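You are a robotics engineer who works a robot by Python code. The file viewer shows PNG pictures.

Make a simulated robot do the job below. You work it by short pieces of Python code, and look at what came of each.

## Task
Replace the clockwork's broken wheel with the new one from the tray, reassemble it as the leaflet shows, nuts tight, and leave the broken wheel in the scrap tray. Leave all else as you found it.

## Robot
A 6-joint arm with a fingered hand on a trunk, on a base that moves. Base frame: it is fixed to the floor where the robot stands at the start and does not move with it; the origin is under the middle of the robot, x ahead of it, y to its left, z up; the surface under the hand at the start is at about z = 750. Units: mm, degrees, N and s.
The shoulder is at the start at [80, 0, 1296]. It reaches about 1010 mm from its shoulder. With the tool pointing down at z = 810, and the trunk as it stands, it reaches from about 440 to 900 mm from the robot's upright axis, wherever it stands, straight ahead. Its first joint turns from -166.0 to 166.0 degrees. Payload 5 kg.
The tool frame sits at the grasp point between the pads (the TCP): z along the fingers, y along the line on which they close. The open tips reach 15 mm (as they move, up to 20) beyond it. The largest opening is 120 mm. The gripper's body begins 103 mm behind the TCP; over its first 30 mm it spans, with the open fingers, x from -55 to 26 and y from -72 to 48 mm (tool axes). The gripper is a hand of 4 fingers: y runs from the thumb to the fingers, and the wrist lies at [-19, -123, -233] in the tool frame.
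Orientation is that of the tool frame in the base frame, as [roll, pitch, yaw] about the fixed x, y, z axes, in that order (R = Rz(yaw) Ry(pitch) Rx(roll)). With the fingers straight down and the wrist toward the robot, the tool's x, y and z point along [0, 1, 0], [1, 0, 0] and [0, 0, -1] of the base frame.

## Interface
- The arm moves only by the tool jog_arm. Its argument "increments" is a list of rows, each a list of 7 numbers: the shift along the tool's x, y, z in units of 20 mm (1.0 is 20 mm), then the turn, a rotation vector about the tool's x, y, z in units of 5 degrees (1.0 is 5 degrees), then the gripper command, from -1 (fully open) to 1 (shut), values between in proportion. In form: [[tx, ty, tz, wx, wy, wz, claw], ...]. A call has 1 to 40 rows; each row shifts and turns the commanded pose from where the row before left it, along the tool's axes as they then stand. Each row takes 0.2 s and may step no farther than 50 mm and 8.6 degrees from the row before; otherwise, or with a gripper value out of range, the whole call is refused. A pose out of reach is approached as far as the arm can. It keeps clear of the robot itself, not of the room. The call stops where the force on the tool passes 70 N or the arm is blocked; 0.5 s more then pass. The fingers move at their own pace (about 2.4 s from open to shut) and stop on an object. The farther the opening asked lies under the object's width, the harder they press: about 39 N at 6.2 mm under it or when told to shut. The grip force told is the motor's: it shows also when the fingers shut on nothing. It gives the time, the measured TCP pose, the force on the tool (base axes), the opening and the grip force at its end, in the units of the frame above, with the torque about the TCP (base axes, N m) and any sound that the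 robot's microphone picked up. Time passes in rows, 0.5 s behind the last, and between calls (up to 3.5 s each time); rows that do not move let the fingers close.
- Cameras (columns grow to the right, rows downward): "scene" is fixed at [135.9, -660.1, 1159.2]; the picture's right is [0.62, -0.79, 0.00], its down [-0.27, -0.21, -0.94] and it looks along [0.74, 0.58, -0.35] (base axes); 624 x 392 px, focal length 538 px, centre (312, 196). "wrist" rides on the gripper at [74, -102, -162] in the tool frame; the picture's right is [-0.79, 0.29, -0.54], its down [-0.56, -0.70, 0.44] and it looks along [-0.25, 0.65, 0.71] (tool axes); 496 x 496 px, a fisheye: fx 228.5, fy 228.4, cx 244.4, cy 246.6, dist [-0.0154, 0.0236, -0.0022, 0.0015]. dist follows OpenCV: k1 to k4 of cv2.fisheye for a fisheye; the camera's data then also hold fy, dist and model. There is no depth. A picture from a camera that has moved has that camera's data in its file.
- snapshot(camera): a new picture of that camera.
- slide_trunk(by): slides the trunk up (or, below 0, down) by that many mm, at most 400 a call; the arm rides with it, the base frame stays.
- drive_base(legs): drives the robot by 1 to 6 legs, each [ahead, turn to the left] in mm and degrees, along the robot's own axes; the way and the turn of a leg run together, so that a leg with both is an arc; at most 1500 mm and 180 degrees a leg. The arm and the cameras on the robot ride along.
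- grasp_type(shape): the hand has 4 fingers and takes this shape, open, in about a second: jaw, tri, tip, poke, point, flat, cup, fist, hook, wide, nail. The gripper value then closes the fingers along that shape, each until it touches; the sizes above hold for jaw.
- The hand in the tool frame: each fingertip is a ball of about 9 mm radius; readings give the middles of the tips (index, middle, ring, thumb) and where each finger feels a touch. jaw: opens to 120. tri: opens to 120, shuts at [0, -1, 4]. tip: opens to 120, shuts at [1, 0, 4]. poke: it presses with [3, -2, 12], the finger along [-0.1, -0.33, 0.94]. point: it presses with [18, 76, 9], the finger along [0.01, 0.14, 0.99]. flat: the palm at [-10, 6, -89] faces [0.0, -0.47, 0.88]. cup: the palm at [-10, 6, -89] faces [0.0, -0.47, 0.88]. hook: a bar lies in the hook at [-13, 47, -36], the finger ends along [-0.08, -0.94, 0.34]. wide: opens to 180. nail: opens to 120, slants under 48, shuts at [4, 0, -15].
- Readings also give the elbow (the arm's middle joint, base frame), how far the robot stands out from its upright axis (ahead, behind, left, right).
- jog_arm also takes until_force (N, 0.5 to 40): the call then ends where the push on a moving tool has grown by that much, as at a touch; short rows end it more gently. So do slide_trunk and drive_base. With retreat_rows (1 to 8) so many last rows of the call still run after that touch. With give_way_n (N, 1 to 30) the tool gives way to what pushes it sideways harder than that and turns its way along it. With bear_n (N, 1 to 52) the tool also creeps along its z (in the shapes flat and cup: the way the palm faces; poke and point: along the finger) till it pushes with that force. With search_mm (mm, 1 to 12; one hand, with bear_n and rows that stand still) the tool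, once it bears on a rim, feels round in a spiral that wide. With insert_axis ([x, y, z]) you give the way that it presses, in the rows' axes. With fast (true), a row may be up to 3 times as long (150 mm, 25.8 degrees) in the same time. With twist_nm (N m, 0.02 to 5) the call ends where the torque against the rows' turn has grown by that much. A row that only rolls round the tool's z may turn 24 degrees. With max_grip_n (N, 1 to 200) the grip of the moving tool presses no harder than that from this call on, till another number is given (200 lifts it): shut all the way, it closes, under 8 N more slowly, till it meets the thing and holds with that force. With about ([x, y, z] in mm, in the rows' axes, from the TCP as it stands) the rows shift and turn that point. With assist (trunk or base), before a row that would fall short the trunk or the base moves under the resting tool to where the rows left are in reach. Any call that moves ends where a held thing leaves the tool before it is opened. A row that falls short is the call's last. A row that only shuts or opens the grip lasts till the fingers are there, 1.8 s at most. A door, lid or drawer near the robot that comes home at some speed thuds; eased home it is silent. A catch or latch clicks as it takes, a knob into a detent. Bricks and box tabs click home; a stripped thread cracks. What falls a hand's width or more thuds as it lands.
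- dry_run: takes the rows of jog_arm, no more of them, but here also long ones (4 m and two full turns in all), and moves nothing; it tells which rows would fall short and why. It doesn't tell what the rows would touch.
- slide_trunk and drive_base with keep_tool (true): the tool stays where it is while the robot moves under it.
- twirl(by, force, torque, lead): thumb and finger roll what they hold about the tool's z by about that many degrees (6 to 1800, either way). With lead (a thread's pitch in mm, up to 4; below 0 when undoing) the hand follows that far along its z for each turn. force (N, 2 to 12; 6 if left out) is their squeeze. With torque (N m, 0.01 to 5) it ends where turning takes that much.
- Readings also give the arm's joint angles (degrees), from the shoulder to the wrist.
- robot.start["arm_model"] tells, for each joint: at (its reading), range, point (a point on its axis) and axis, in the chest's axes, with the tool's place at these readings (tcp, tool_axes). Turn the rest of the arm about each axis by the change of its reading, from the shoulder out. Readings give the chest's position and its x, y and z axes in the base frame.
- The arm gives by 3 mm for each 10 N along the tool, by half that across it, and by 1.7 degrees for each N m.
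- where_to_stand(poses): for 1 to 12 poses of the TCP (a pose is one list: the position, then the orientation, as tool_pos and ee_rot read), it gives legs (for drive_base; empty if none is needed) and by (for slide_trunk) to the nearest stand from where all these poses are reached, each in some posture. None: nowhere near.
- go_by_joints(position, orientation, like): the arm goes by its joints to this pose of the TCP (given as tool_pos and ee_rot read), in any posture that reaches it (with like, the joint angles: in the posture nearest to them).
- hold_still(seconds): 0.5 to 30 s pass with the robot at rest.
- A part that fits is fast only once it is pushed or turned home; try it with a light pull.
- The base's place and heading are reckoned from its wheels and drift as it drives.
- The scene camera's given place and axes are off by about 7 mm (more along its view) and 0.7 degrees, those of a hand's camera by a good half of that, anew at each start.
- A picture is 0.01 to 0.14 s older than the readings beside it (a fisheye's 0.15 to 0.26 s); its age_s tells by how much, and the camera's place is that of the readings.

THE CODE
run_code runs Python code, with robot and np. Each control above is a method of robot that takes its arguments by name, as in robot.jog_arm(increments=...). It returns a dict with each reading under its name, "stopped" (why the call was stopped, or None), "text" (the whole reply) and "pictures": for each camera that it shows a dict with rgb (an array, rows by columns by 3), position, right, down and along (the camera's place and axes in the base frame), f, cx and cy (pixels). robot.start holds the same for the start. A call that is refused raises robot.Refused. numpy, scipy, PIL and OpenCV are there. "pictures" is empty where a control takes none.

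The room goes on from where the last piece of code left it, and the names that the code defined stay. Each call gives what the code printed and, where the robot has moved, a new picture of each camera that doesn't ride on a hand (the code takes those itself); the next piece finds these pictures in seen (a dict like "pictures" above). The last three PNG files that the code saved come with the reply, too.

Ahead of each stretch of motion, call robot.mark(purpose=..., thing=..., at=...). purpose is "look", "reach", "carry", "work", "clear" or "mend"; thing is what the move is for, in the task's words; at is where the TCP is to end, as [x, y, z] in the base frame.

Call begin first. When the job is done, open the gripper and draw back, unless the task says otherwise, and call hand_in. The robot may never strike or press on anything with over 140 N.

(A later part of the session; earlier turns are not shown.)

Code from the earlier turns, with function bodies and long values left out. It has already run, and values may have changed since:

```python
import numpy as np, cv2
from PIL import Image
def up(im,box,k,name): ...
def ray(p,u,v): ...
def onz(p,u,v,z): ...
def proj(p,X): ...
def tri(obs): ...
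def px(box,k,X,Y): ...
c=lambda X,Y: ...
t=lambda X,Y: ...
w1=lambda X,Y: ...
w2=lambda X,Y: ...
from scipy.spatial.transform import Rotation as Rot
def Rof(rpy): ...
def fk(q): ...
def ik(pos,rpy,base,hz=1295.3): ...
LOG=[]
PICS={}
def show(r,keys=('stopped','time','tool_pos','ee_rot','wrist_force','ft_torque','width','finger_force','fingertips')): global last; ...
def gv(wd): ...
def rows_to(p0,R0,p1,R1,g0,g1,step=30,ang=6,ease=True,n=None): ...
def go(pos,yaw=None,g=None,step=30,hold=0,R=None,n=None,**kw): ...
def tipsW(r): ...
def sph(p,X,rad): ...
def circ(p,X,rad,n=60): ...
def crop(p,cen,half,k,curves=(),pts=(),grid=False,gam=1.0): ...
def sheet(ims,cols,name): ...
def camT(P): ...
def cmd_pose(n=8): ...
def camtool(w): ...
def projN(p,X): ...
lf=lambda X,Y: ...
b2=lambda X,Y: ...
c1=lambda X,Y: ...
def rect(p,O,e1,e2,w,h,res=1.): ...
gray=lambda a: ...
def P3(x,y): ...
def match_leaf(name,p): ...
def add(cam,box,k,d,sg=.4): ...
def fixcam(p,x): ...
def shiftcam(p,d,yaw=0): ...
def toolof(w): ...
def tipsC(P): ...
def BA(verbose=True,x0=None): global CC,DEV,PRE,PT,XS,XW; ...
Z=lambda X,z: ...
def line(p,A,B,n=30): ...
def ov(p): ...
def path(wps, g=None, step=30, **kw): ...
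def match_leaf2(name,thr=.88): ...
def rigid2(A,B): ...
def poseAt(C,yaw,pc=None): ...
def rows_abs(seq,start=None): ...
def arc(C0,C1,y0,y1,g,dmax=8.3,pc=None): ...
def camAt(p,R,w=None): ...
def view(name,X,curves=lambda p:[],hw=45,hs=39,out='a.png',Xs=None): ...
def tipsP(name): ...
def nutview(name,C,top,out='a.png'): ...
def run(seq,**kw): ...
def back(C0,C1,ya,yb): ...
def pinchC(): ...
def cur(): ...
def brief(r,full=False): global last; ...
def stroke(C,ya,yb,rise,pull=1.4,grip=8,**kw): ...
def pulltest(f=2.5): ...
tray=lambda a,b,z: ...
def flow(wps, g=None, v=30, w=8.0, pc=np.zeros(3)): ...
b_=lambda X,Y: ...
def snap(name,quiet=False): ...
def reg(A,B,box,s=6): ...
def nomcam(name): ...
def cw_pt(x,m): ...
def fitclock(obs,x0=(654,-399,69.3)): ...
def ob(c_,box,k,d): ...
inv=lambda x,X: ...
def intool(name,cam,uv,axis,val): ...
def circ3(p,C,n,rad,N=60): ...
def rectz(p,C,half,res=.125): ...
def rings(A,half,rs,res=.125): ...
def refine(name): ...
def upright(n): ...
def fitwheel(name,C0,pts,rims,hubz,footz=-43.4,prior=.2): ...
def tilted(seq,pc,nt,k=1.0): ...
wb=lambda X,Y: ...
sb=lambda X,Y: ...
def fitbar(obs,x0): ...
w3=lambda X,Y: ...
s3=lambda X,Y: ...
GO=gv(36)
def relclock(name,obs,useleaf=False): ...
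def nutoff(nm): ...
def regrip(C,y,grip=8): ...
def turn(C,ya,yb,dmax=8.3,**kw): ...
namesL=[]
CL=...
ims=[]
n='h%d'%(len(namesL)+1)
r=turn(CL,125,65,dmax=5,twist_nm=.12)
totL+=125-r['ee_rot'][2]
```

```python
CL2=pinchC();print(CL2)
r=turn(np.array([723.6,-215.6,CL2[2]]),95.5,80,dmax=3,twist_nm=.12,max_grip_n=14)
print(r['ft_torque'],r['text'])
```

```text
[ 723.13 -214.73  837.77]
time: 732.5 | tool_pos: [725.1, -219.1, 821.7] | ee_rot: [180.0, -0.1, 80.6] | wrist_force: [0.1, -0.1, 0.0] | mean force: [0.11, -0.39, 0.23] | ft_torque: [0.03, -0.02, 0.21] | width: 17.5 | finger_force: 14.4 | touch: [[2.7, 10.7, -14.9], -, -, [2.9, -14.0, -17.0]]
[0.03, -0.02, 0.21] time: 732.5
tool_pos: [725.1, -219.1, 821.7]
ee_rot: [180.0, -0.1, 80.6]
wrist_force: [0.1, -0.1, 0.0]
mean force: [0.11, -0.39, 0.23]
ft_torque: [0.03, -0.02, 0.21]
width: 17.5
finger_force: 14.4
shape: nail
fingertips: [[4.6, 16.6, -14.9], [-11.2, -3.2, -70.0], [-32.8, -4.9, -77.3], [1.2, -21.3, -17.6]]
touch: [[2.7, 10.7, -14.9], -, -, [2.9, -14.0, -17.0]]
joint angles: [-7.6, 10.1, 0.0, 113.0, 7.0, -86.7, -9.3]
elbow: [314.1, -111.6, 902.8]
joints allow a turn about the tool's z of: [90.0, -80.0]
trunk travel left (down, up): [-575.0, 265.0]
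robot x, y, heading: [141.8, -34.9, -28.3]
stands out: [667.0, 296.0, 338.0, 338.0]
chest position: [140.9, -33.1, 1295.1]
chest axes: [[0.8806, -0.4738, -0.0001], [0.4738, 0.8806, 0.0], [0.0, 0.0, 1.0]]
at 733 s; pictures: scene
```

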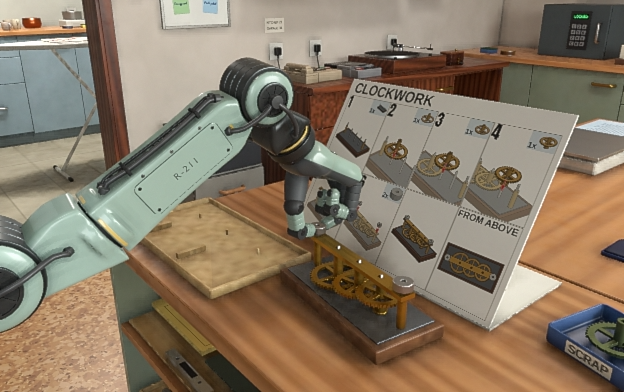

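```python
for i,r in enumerate(LOG):
    t=r.get('ft_torque')
    if t is not None and abs(t[2])>0.075:
        print(i,r['time'],np.round(r['tool_pos']),r['ee_rot'][2],t,r['width'],r['finger_force'],r['stopped'])
for r in LOG[:14]:
    print(r['time'],np.round(r['tool_pos']),r['ee_rot'][2],r['ft_torque'],r['width'],r['finger_force'],r['stopped'], [l for l in r['text'].split('\n') if 'roll' in l or 'sound' in l or 'heard' in l])
```

```text
35 276.8 [ 728. -216.  825.] 139.8 [0.04, -0.01, -0.09] 18.1 9.1 None
151 569.4 [ 650. -400.  821.] 9.8 [-0.02, 0.02, 0.1] 18.0 10.5 None
152 569.4 [ 650. -400.  821.] 9.8 [-0.02, 0.02, 0.1] 18.0 10.5 None
153 574.9 [ 657. -403.  821.] 100.2 [0.01, -0.03, 0.09] 17.9 13.7 None
154 577.0 [ 655. -403.  820.] 85.3 [-0.01, -0.01, 0.18] 17.0 13.9 None
155 578.7 [ 653. -403.  820.] 73.5 [0.04, -0.07, 0.23] 17.2 13.3 None
156 578.7 [ 653. -403.  820.] 73.5 [0.04, -0.07, 0.23] 17.2 13.3 None
178 650.8 [ 726. -217.  822.] 140.0 [0.02, -0.03, 0.08] 19.7 6.1 None
193 729.4 [ 724. -219.  821.] 95.5 [0.0, 0.03, 0.12] 17.7 12.2 stopped in row 7: the torque grew by the amount asked; the commanded pose is now the measured one
194 732.5 [ 725. -219.  822.] 80.6 [0.03, -0.02, 0.21] 17.5 14.4 None
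0.9 [596.  -8. 924.] 90.0 [0.04, -0.01, 0.04] 116.1 0.1 None []
3.0 [ 662. -322.  925.] 61.7 [0.02, 0.0, 0.0] 116.1 0.1 None []
4.7 [ 663. -392.  865.] 72.0 [-0.02, 0.0, 0.02] 45.0 3.3 None []
5.2 [ 663. -392.  866.] 71.9 [0.01, 0.02, -0.02] 40.5 0.0 None []
7.5 [ 662. -404.  819.] 71.5 [0.01, -0.05, 0.0] 40.5 0.0 None []
80.3 [ 653. -398.  822.] 149.5 [0.0, -0.04, 0.0] 28.5 0.1 None ['fingers rolled: -343.0']
84.9 [ 650. -399.  821.] 9.8 [-0.02, -0.01, 0.0] 34.6 0.1 None []
89.2 [ 657. -402.  821.] 130.2 [-0.01, -0.01, -0.03] 19.4 6.0 None []
97.9 [ 656. -401.  824.] 130.0 [0.0, -0.01, -0.04] 19.9 2.8 None []
107.7 [ 656. -400.  824.] 129.8 [-0.03, -0.03, -0.01] 18.4 7.4 None []
116.4 [ 657. -401.  824.] 130.3 [0.05, -0.03, -0.02] 19.1 8.0 None []
126.0 [ 656. -400.  824.] 129.8 [0.04, 0.01, 0.02] 19.0 8.1 None []
136.2 [ 658. -401.  824.] 135.3 [-0.02, 0.0, -0.07] 17.8 8.0 None []
137.3 [ 658. -401.  824.] 135.1 [-0.09, 0.01, 0.03] 17.5 7.9 stopped in row 3: the force on the tool changed by as much as was asked; the commanded pose now lies on the row's line, as far along as the tool got []
at 733 s; pictures: none, as the robot has not moved
```

```python
p,R=cur()
end=np.array([610.,-190.,935.])
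robot.mark(purpose='clear',thing='left nut',at=[float(x) for x in end])
Re=Rof([180,0,70])
from scipy.spatial.transform import Slerp
sl=Slerp([0,1],Rot.from_matrix([R,Re]))
seq=[(p,R,GO)]
pts=[p+[0,0,8],p+[0,0,22],p+[-3,1,40],p+[-14,4,60],p+[-34,9,79],p+[-60,15,95],p+[-86,22,106],p+[-105,27,112],end]
fr=[0,0,0,.1,.3,.5,.75,.92,1]
gs=[GO,GO,GO,GO,.1,-.3,-.7,-1,-1]
for q,f,g in zip(pts,fr,gs): seq.append((q,sl(f).as_matrix(),g))
seq+=[(end,Re,-1)]*3
r=run(seq,max_grip_n=200)
snap('fin')
Image.fromarray(PICS['fin']['w']['rgb']).resize((992,992),Image.BICUBIC).save('a.png')
s=PICS['fin']['s']['rgb']
Image.fromarray(s[200:375,270:460]).resize((190*6,175*6),Image.BICUBIC).save('b.png')
```

```text
time: 736.3 | tool_pos: [608.2, -187.5, 936.1] | ee_rot: [-179.9, 0.1, 69.8] | wrist_force: [0.5, 0.5, -0.2] | mean force: [-0.35, 0.08, 0.09] | ft_torque: [-0.01, 0.01, 0.01] | width: 110.7 | finger_force: 0.1
cmd [ 609.12 -189.69  935.08] cam [0.17 1.66 0.43] read [-0.92  2.19  1.02]
at 737 s; pictures: scene, a.png, b.png
```

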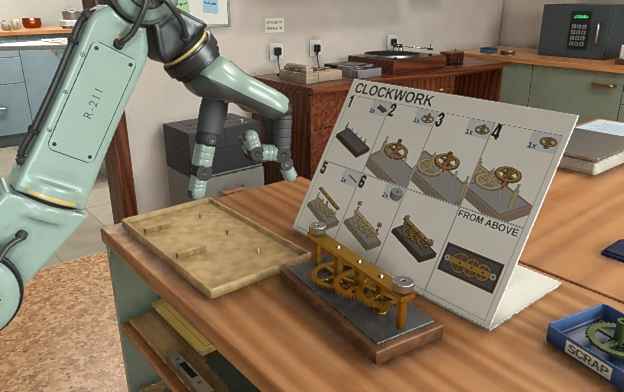

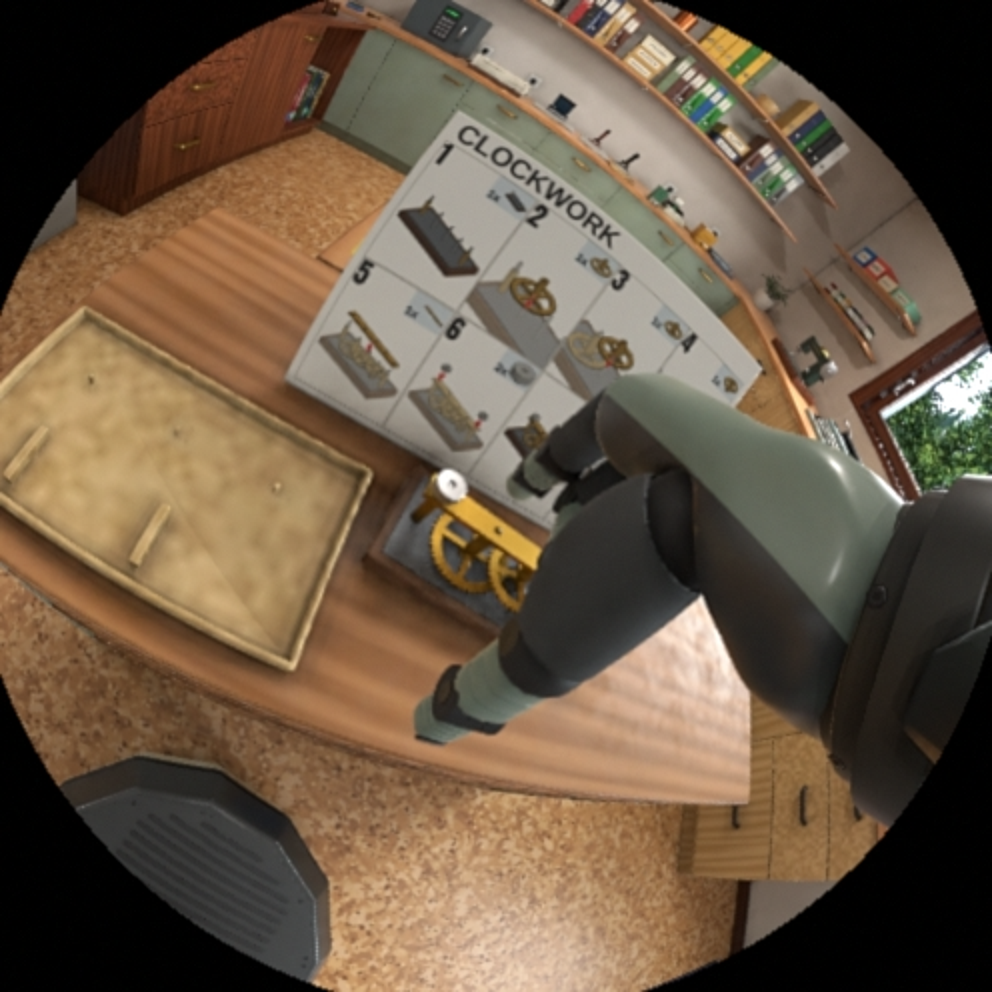

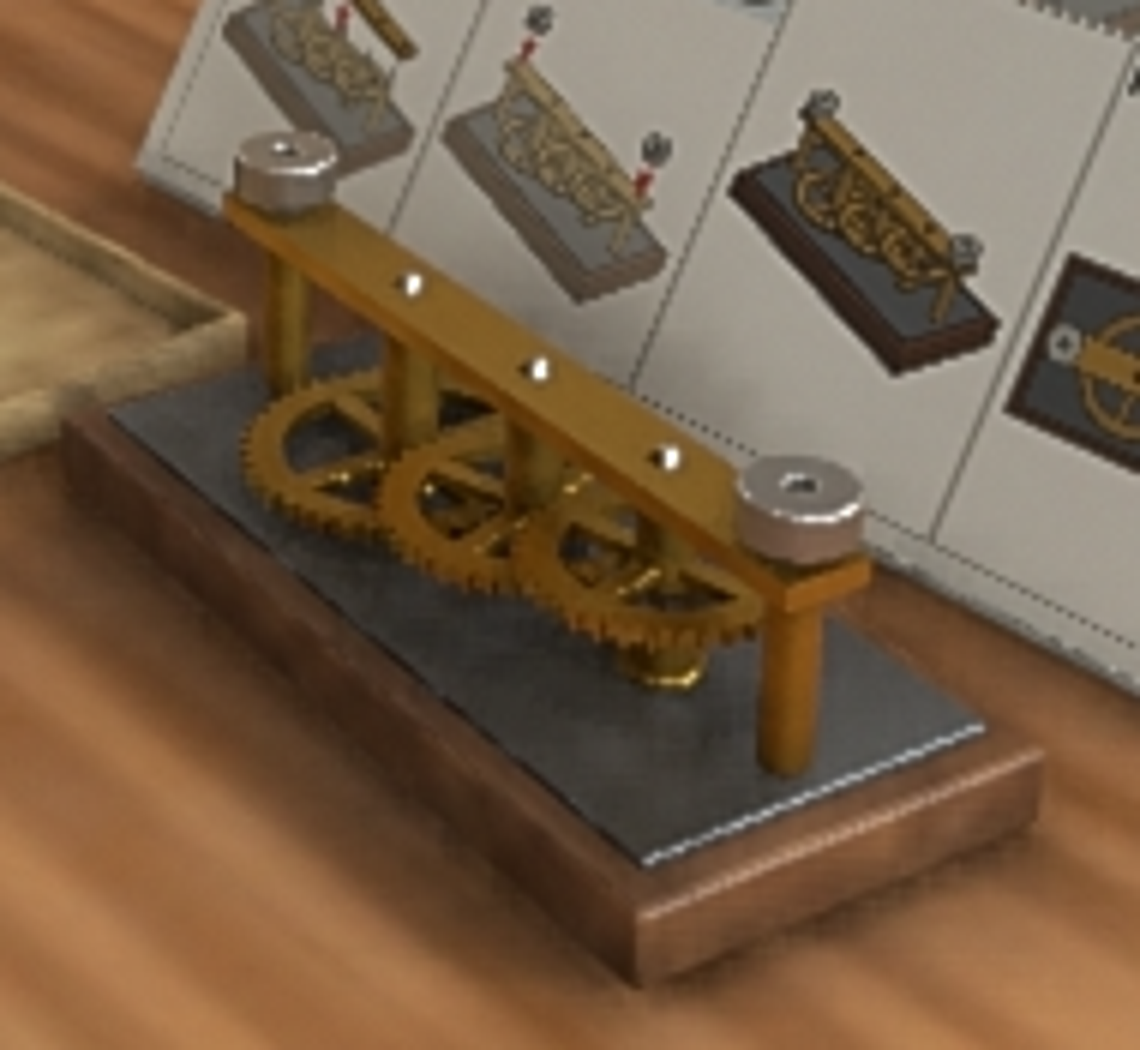

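```python
s0=robot.start['pictures']['scene']['rgb']
ss=np.mean([robot.snapshot(camera='scene')['pictures']['scene']['rgb'].astype(float) for _ in range(4)],0).astype(np.uint8)
f=lambda s:np.array(Image.fromarray(s[210:370,275:450]).resize((175*5,160*5),Image.BICUBIC))
Image.fromarray(np.hstack([f(s0),f(ss)])).save('a.png')
Image.fromarray(np.vstack([s0,ss])).resize((936,1176),Image.BICUBIC).save('b.png')
```

```text
at 737 s; pictures: a.png, b.png
```

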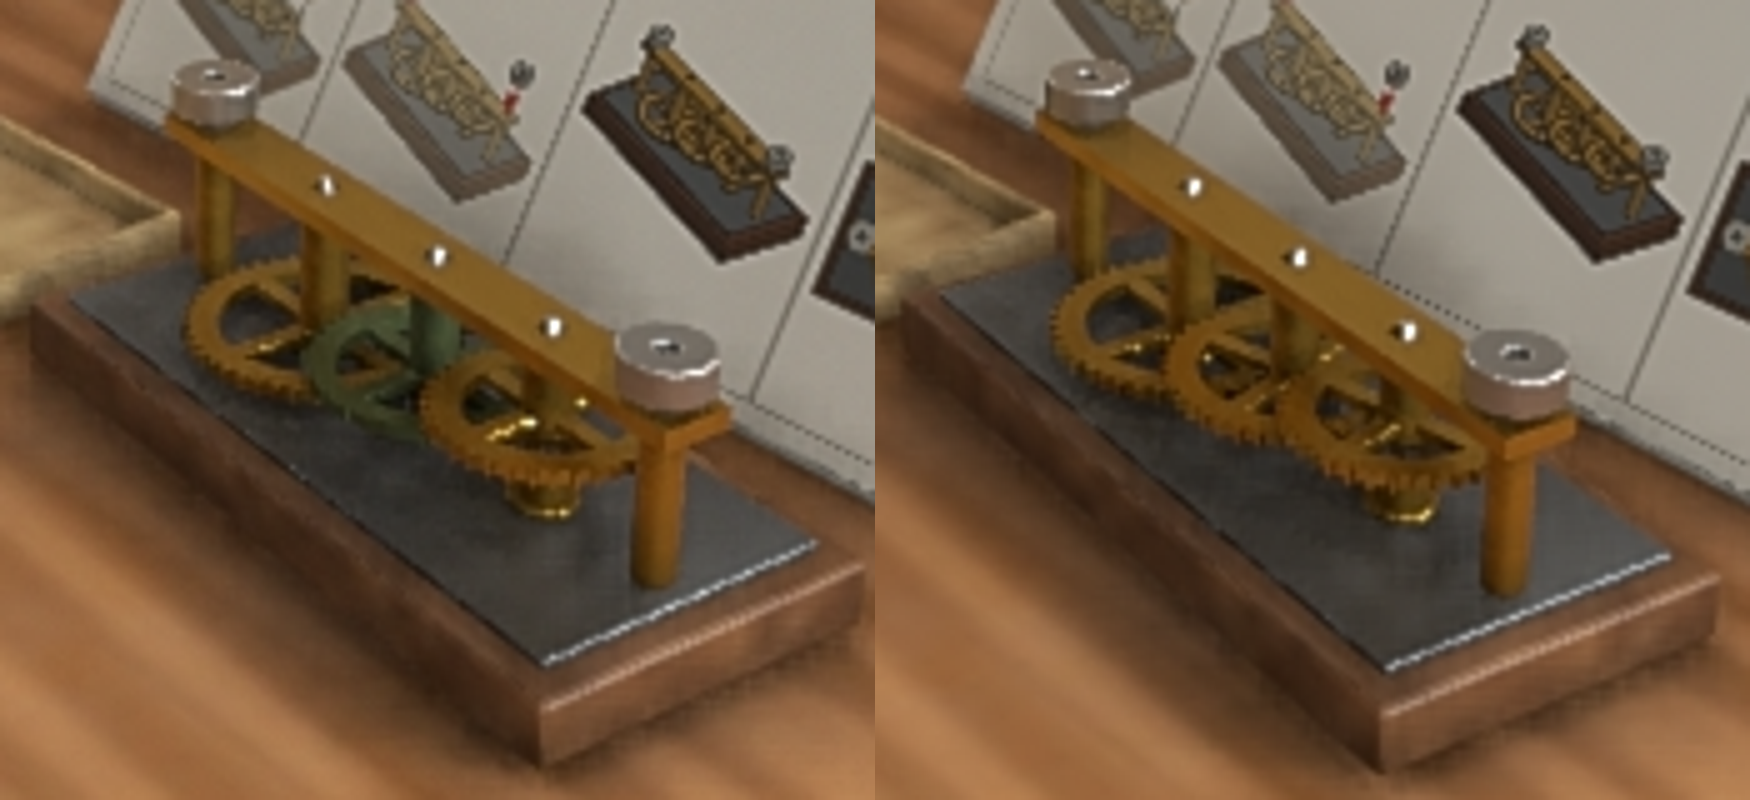

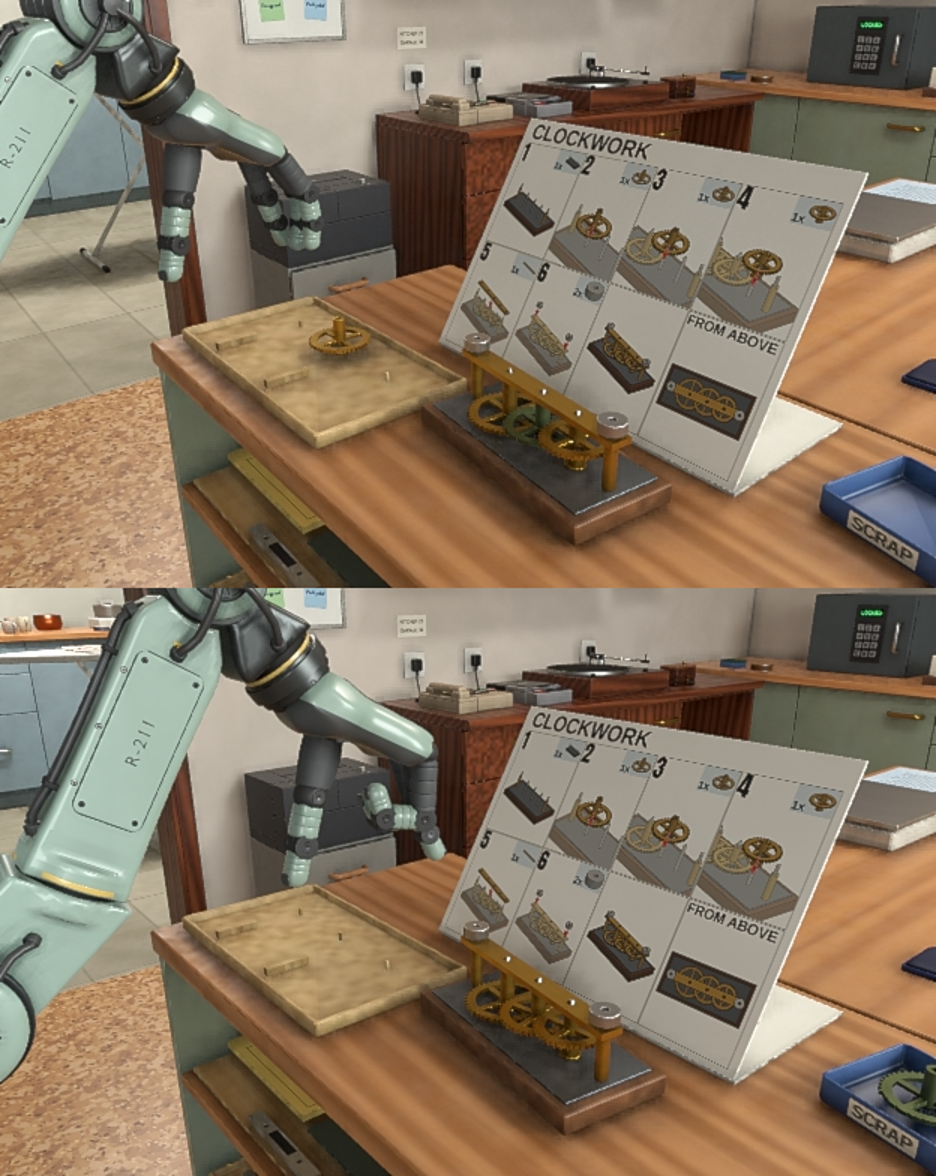

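Request:
hand_in()

```text
Handed in.
```

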